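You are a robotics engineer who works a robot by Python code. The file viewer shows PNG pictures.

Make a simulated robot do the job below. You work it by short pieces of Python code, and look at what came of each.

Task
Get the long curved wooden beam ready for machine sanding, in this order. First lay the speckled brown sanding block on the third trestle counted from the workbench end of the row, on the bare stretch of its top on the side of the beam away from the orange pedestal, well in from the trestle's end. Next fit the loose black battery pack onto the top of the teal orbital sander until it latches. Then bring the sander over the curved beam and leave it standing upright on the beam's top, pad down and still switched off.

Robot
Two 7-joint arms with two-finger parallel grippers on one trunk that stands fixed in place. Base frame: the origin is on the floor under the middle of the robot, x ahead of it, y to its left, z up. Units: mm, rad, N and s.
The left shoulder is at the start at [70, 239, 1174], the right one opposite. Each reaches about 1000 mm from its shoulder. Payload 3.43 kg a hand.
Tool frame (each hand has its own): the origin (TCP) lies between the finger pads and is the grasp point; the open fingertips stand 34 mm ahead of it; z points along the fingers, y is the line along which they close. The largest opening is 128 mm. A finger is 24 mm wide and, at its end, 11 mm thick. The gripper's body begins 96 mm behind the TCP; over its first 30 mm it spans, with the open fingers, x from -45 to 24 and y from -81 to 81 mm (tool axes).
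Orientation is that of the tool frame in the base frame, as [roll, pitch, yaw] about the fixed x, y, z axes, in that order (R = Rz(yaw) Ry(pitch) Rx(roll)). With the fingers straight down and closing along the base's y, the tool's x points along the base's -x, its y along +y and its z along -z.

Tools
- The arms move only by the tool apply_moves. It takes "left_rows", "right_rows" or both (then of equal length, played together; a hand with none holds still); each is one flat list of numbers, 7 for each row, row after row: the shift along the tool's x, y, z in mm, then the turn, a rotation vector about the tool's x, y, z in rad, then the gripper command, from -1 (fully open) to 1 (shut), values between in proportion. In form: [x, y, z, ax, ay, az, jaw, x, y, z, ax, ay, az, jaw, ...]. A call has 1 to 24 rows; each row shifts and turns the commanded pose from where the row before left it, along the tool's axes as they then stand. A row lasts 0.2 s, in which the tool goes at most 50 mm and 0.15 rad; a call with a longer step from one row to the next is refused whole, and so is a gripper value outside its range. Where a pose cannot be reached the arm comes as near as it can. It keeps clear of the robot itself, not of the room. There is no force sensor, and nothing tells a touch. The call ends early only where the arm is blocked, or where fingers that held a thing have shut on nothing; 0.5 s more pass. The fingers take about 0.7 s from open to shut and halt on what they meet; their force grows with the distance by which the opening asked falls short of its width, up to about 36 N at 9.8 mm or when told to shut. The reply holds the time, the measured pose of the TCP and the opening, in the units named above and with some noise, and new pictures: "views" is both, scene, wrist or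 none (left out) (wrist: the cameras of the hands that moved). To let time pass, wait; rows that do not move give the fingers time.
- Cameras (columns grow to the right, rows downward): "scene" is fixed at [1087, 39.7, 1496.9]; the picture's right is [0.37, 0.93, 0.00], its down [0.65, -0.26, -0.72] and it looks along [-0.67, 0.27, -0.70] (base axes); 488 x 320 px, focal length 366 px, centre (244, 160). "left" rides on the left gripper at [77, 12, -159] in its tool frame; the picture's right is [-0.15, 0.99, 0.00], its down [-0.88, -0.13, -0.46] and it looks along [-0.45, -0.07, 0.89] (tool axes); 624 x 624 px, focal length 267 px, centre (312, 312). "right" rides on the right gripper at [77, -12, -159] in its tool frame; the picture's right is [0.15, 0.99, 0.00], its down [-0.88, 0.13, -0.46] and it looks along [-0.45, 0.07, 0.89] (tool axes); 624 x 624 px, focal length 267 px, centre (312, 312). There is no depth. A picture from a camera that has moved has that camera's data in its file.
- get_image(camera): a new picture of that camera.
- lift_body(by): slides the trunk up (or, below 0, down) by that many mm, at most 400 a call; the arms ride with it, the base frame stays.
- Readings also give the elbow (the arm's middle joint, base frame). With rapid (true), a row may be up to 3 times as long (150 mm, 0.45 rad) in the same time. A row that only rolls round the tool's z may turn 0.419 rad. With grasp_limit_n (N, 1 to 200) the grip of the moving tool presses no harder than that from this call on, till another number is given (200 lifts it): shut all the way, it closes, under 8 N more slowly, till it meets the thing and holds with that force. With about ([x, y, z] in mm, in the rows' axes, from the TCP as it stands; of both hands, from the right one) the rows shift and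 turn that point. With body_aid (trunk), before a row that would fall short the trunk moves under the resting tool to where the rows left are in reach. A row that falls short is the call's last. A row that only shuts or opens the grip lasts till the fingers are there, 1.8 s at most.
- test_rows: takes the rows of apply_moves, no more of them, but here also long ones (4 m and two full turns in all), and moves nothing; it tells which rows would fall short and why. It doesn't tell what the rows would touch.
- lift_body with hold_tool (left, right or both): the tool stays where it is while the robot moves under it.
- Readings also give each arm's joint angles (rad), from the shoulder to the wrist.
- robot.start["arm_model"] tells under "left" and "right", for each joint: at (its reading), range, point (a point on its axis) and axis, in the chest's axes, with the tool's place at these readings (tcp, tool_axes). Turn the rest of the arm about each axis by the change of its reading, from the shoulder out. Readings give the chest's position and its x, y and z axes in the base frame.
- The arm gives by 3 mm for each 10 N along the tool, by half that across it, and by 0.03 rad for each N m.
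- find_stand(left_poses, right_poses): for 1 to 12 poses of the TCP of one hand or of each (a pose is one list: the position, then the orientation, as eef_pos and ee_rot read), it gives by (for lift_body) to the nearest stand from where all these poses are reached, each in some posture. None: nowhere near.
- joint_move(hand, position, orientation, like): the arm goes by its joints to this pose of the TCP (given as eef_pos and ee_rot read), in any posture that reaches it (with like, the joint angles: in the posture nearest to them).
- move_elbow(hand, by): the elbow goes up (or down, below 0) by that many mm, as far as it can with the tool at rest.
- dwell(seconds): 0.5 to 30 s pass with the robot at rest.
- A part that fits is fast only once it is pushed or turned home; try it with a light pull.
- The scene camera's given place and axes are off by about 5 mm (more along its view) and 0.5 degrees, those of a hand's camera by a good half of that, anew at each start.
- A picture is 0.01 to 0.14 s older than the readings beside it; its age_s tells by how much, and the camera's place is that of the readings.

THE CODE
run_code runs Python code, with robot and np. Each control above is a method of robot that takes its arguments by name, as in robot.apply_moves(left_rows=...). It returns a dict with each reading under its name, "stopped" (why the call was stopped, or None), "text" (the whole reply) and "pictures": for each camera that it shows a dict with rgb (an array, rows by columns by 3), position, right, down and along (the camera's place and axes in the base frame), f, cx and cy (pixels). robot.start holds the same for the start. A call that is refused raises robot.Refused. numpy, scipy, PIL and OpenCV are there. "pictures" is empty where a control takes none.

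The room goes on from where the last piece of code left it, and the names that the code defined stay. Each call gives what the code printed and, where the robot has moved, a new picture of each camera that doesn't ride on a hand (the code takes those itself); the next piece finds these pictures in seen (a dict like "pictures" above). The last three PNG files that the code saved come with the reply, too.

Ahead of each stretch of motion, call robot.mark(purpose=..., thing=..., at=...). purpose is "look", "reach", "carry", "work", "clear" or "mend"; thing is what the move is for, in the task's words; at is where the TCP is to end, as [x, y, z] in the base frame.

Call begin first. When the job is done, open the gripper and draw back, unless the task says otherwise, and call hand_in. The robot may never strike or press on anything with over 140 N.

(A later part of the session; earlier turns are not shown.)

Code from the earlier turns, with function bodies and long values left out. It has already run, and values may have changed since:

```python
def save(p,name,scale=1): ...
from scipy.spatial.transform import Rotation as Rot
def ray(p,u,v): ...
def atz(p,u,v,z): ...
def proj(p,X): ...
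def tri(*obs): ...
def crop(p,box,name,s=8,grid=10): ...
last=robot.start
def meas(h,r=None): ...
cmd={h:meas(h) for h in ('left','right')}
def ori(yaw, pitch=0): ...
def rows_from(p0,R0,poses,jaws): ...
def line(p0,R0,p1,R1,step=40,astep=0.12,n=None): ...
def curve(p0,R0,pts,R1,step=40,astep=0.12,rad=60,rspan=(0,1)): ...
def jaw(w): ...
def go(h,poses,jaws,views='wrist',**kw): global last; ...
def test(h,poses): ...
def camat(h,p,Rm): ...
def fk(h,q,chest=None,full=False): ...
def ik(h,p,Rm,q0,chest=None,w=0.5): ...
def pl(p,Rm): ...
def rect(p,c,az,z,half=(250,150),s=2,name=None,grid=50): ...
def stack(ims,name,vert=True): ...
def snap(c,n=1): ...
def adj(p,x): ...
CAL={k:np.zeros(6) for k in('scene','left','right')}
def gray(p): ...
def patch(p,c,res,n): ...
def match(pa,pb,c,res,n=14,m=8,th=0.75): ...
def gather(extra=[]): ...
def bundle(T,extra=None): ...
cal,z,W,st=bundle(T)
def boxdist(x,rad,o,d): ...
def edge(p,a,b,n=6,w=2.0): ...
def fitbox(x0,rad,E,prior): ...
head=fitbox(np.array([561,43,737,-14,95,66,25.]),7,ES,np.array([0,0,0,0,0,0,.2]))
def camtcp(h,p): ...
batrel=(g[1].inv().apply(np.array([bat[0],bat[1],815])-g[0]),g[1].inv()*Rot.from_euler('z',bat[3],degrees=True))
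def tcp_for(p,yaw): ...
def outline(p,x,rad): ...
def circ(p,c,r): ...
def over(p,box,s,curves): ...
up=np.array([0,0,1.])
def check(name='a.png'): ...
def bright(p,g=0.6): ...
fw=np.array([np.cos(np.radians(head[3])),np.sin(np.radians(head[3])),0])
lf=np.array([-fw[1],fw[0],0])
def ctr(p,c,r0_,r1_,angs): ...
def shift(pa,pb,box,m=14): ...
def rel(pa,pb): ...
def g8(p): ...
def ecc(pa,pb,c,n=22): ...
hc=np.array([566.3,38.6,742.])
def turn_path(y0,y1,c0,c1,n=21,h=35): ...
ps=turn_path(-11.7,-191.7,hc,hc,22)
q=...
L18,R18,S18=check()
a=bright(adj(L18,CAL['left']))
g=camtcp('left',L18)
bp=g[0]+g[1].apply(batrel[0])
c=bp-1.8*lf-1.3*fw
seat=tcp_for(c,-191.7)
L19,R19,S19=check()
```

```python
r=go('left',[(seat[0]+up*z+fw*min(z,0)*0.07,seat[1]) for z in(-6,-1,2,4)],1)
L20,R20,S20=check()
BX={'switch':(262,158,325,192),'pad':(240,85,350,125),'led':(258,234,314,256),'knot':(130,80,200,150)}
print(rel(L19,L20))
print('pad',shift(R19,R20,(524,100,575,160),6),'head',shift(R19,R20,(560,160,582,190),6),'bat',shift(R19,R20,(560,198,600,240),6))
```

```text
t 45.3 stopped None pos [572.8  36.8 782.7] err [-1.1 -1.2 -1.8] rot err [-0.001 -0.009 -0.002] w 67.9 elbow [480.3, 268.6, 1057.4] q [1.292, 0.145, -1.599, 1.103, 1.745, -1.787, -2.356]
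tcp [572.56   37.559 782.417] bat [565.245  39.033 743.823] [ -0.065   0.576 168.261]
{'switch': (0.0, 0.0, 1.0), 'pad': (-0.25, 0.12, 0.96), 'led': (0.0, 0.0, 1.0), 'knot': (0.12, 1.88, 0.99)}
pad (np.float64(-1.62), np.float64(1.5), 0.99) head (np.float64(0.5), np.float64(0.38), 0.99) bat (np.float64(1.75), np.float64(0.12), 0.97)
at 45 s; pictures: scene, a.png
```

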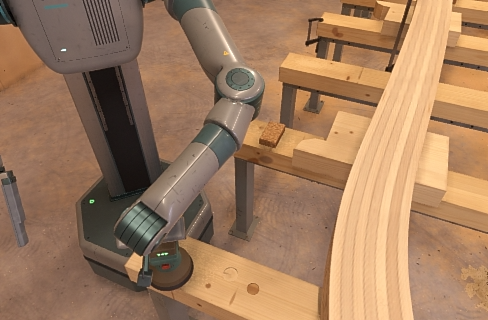

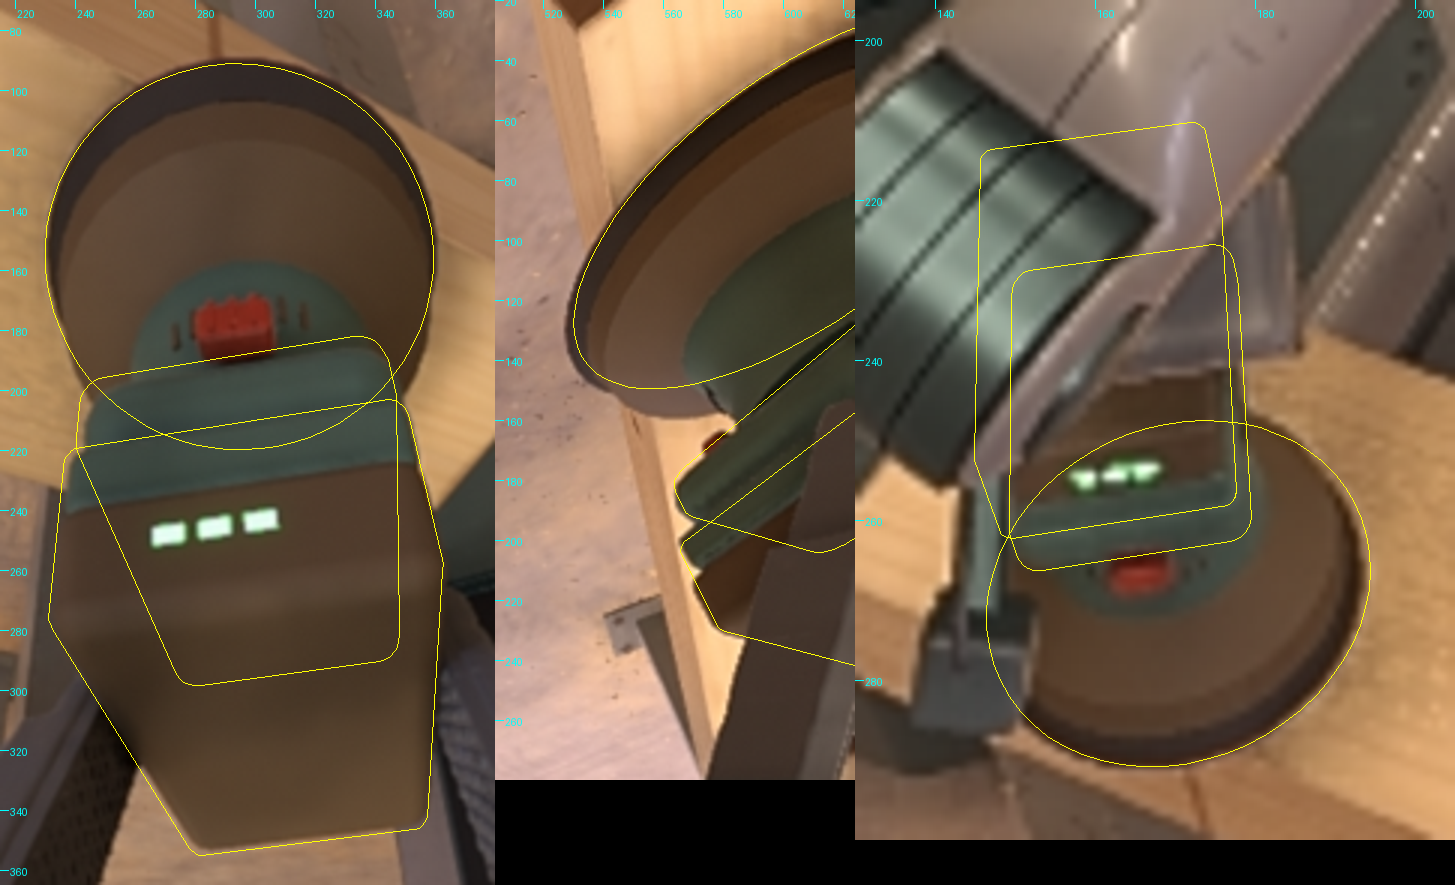

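```python
dest=np.array([640.,592.])
stack([rect(W[k],dest,-47,814,(110,100),2,grid=20) for k in ('L1','L0','S','L5')],'a.png',False)
end=tcp_for([*dest,742+815-615.2],-47);print(end[0])
def smooth(p0,R0,pts,y0,y1,n,rad=120,rspan=(0.12,0.92),ramp=3):
    D=np.array([p0]+[p for p,_ in curve(p0,R0,pts,R0,step=2,rad=rad)]);s=np.linspace(0,1,len(D))
    v=np.minimum(1,np.minimum(np.arange(1,n+1),np.arange(n,0,-1))/(ramp+.5));t=np.cumsum(v)/v.sum();out=[]
    for i,k in enumerate(t):
        a=np.clip(((i+1)/n-rspan[0])/(rspan[1]-rspan[0]),0,1)
        out.append((np.array([np.interp(k,s,D[:,j]) for j in range(3)]),Rot.from_euler('z',(y1-y0)*a,degrees=True)*R0))
    return out
p0=cmd['left'][0]
ps=smooth(p0,cmd['left'][1],[p0+up*90,np.array([590,300,1025]),end[0]+up*50,end[0]+up*15],-191.7,-47,24)
print(np.array([p for p,_ in ps]).round());test('left',ps)
rw=np.array(rows_from(*cmd['left'],ps,1)).reshape(-1,7);print(np.linalg.norm(rw[:,:3],axis=1).max(),np.linalg.norm(rw[:,3:6],axis=1).max())
```

```text
[634.581 597.68  980.317]
[[ 574.   38.  794.]
 [ 574.   38.  812.]
 [ 574.   39.  840.]
 [ 575.   55.  868.]
 [ 576.   78.  891.]
 [ 578.  104.  911.]
 [ 580.  132.  928.]
 [ 581.  160.  945.]
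 [ 583.  188.  961.]
 [ 585.  217.  976.]
 [ 587.  246.  990.]
 [ 590.  276. 1002.]
 [ 593.  307. 1012.]
 [ 597.  339. 1019.]
 [ 601.  371. 1024.]
 [ 605.  403. 1027.]
 [ 610.  435. 1027.]
 [ 615.  467. 1028.]
 [ 620.  500. 1028.]
 [ 625.  532. 1028.]
 [ 630.  564. 1026.]
 [ 634.  591. 1020.]
 [ 635.  598. 1005.]
 [ 635.  598.  995.]]
every row is in reach
32.58844729240651 0.13153601185603164
at 45 s; pictures: scene, a.png
```

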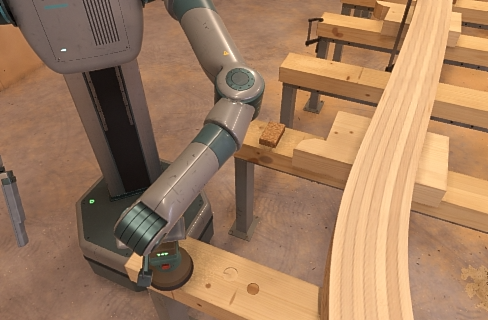

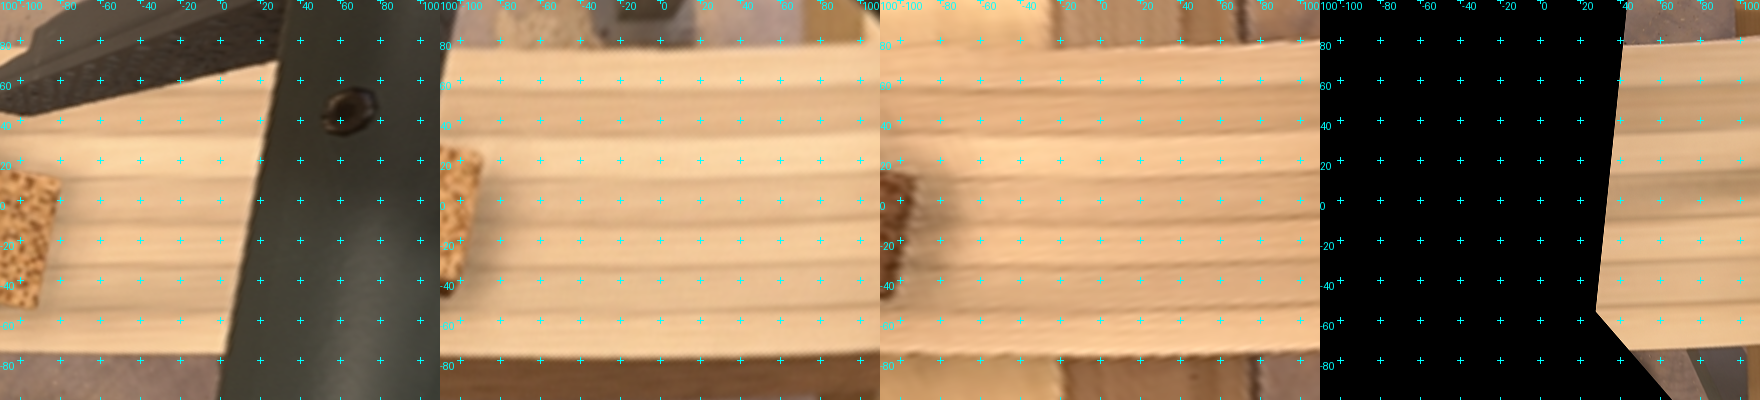

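```python
robot.mark(purpose='carry',thing='teal orbital sander',at=[635,598,980])
r=go('left',ps[:1],1)
L21=r['pictures']['left'];d=rel(L19,L21);print(d)
if max(abs(d['switch'][0]),abs(d['switch'][1]))<1.0 and r['stopped'] is None:
    r=go('left',ps[1:],1)
    L22=snap('left',4);S22=snap('scene',4);print(rel(L19,L22));g=camtcp('left',L22);print(g[0],(g[1]*batrel[1]).as_euler('xyz',degrees=True))
    save(L22,'a.png',1.5);crop(S22,(340,40,488,220),'b.png',5,20)
```

```text
t 45.9 stopped None pos [571.9  36.5 792. ] err [-2.  -1.5 -1.8] rot err [-0.003 -0.014  0.002] w 67.9 elbow [482.0, 272.7, 1059.2] q [1.302, 0.154, -1.592, 1.122, 1.751, -1.796, -2.344]
{'switch': (0.0, 0.0, 1.0), 'pad': (-0.38, 0.12, 0.97), 'led': (0.0, 0.0, 1.0), 'knot': (4.75, -2.38, 0.98)}
t 51.2 stopped None pos [632.4 599.1 996.7] err [-2.2  1.4  1.4] rot err [-0.001  0.003 -0.004] w 67.9 elbow [204.8, 644.4, 1169.9] q [1.524, 1.325, -1.435, 1.295, 1.976, -1.279, -0.906]
{'switch': (0.0, 0.12, 0.84), 'pad': (-0.62, -0.5, 0.84), 'led': (0.0, 0.0, 1.0), 'knot': (-14.0, 14.0, 0.05)}
[631.438 599.157 995.521] [ -0.007  -0.039 -47.206]
at 51 s; pictures: scene, a.png, b.png
```

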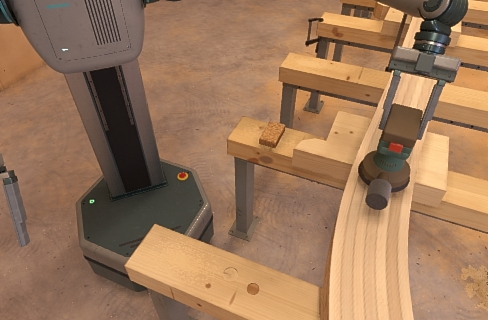

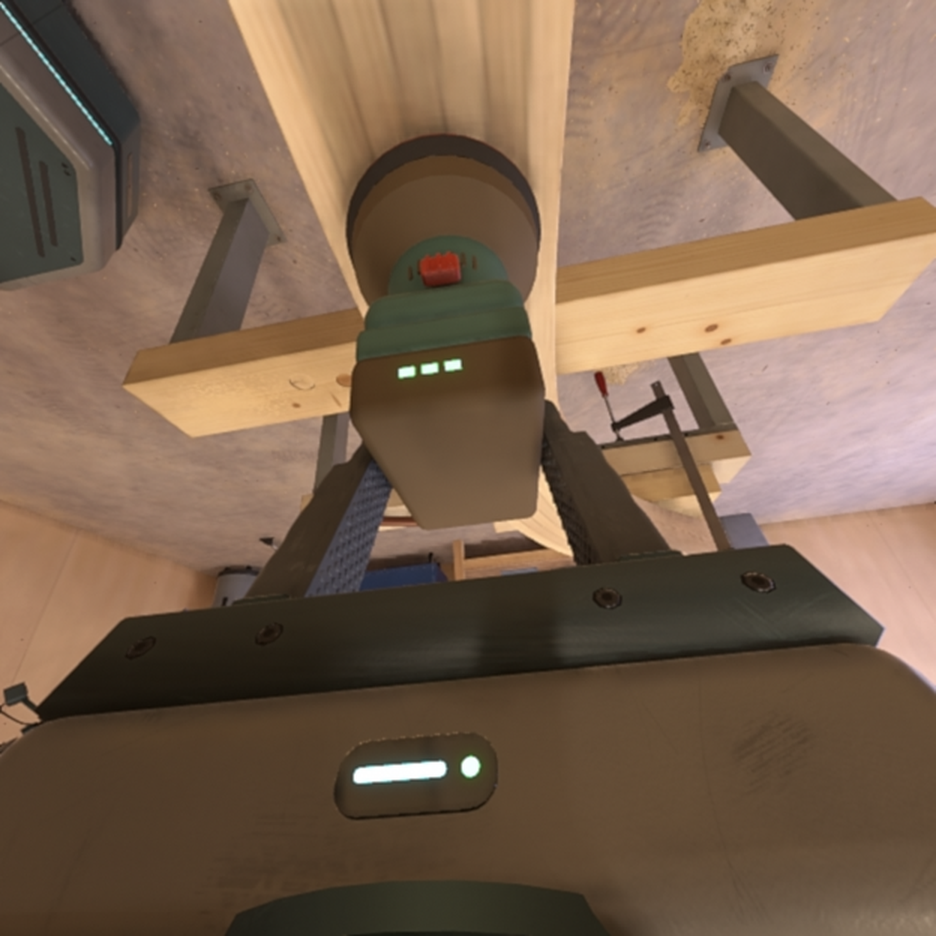

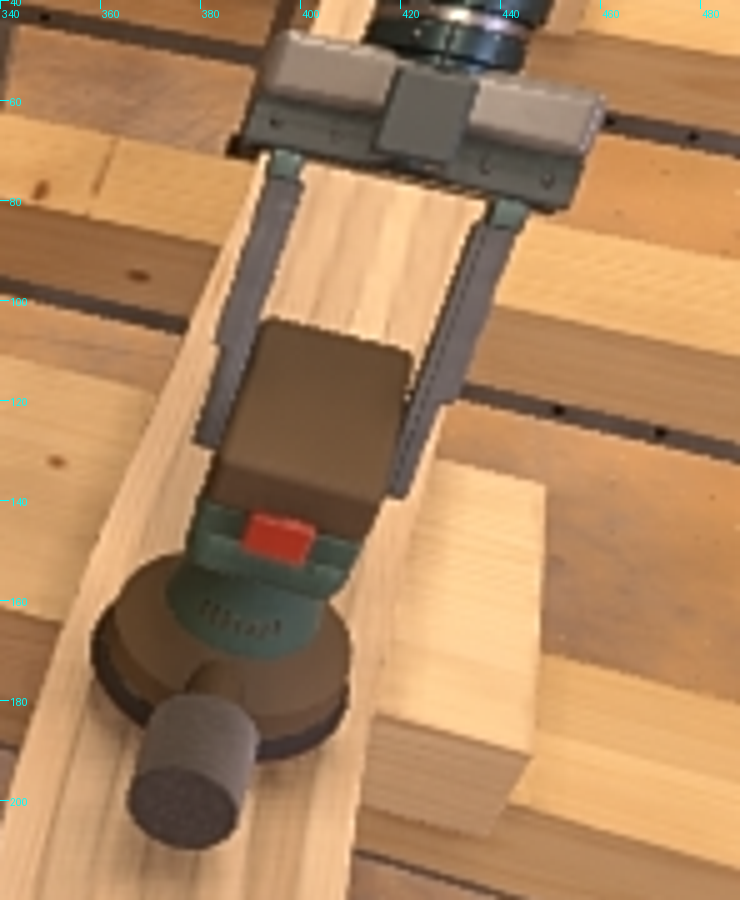

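```python
cmd['left']=(camtcp('left',L22)[0],cmd['left'][1])
Re=Rot.from_rotvec(np.radians(-0.6)*np.array([np.sin(np.radians(47)),np.cos(np.radians(47)),0]))*end[1]
r=go('left',[(np.array([634.5,598.3,z]),Re) for z in(987,981,978,976.5)],1)
L23=snap('left',4);print(rel(L22,L23));g=camtcp('left',L23);print(g[0],(g[1]*batrel[1]).as_euler('xyz',degrees=True))
S23=snap('scene',4)
stack([rect(p,dest,-47,814,(110,100),3,grid=20) for p in (adj(L23,CAL['left']),adj(S23,CAL['scene']))],'a.png',False)
```

```text
t 52.4 stopped None pos [636.5 598.  978.8] err [ 2.  -0.3  2.3] rot err [ 0.002 -0.005 -0.005] w 67.9 elbow [208.3, 648.3, 1165.9] q [1.482, 1.321, -1.435, 1.29, 1.99, -1.23, -0.93]
{'switch': (0.0, 0.0, 1.0), 'pad': (0.12, 0.0, 0.99), 'led': (0.0, 0.0, 1.0), 'knot': (-11.88, -0.62, 0.91)}
[635.817 597.675 977.705] [  0.216  -0.541 -47.17 ]
at 52 s; pictures: scene, a.png
```

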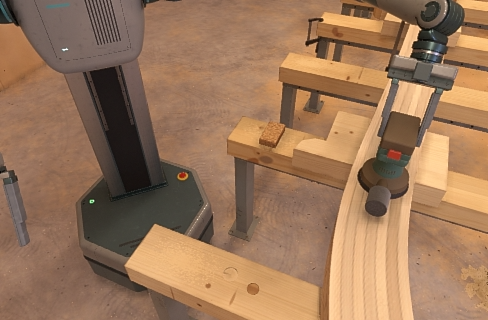

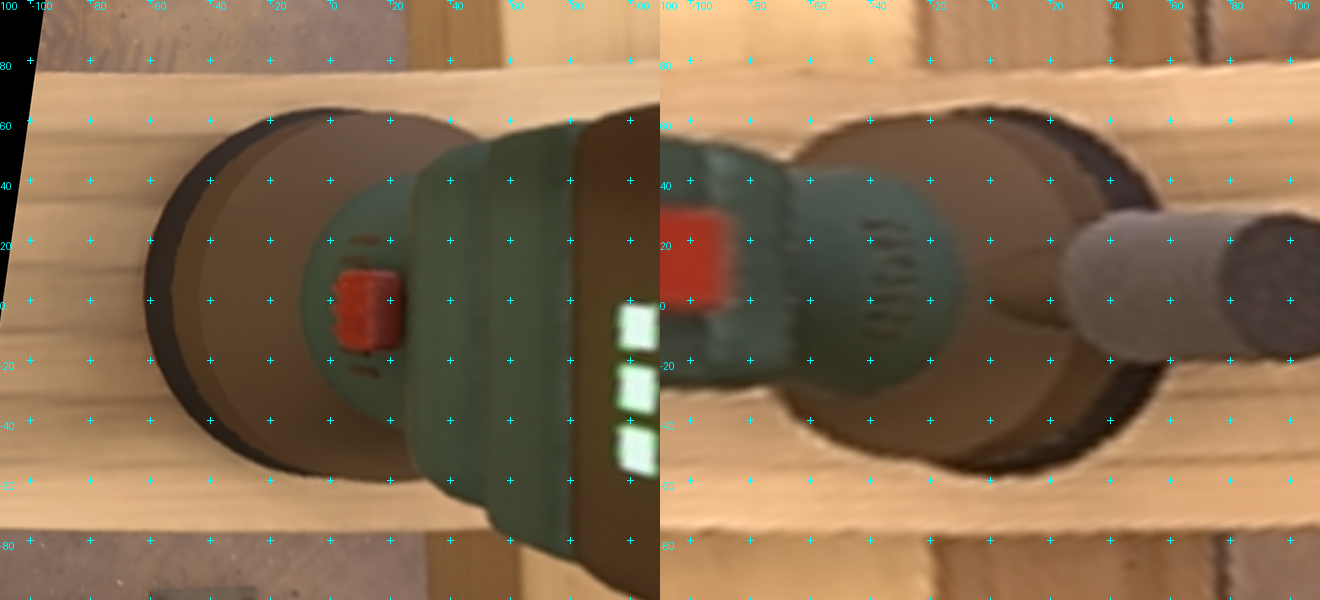

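```python
p,Rm=cmd['left'];back=p+Rm.apply([0,0,-150])
ps=[(p,Rm)]+line(p,Rm,back,Rm,step=38)
t=robot.test_rows(left_rows=rows_from(p,Rm,ps,-1))['text'];print(t)
if 'every row' in t:
    robot.mark(purpose='clear',thing='teal orbital sander',at=[float(x) for x in back.round()])
    r=go('left',ps,-1)
    L24=snap('left',4);S24=snap('scene',6);save(L24,'a.png',1.5);save(S24,'b.png',3)
    print(shift(S23,S24,(356,160,412,218),4))
```

```text
every row is in reach
t 55.2 stopped None pos [ 576.3  656.1 1101.3] err [-1.4 -2.6 -0.2] rot err [-0.002 -0.009 -0.004] w 128.1 elbow [173.8, 658.2, 1198.2] q [1.726, 1.396, -1.388, 1.208, 1.967, -1.552, -0.951]
(np.float64(0.0), np.float64(0.12), 1.0)
at 55 s; pictures: scene, a.png, b.png
```

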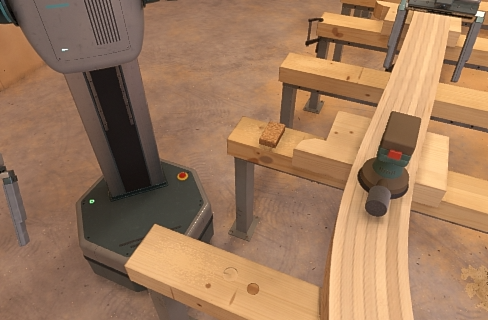

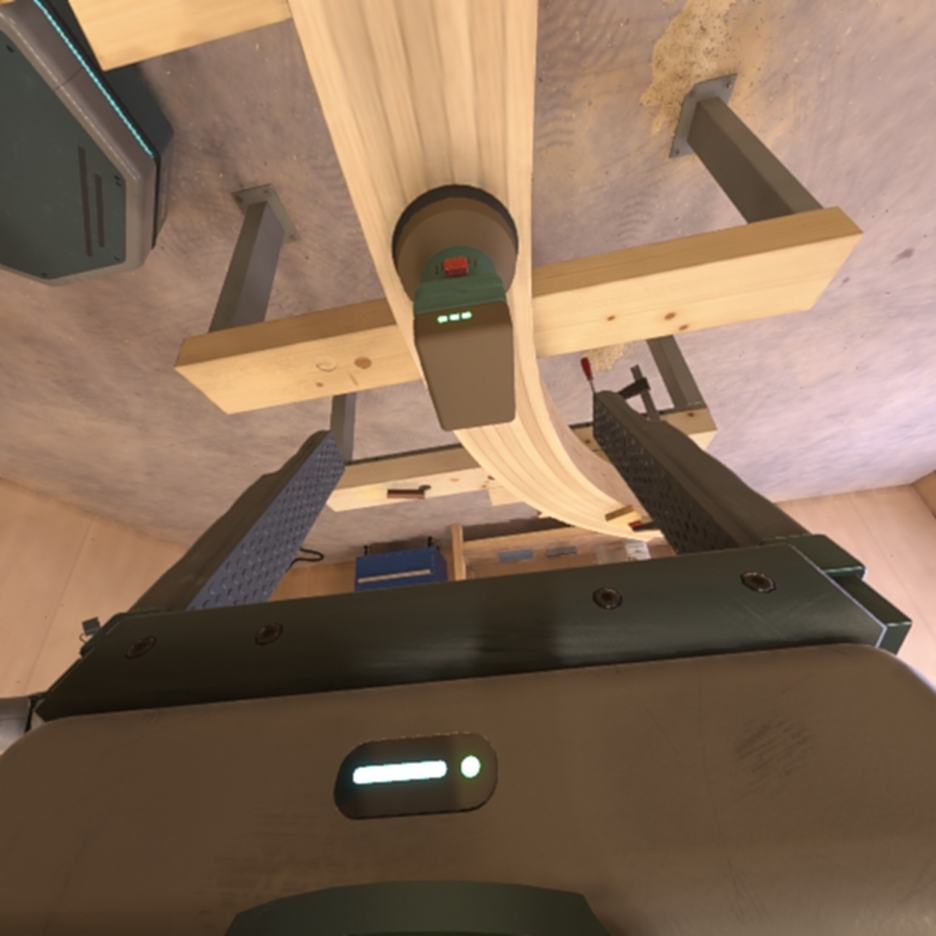

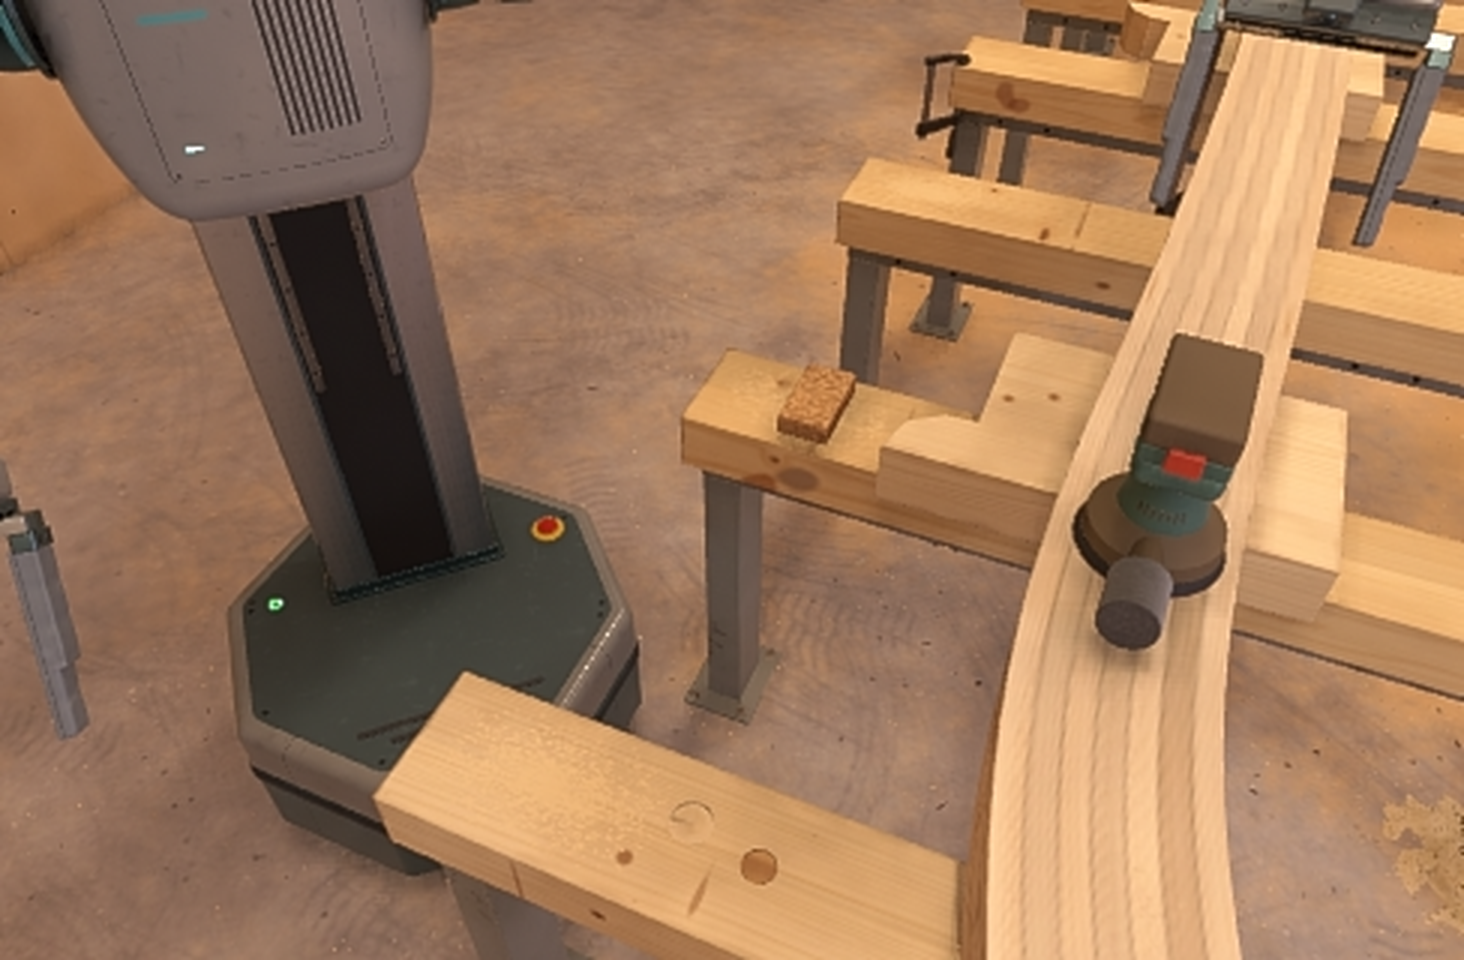

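Request:
hand_in()

```text
Handed in.
```

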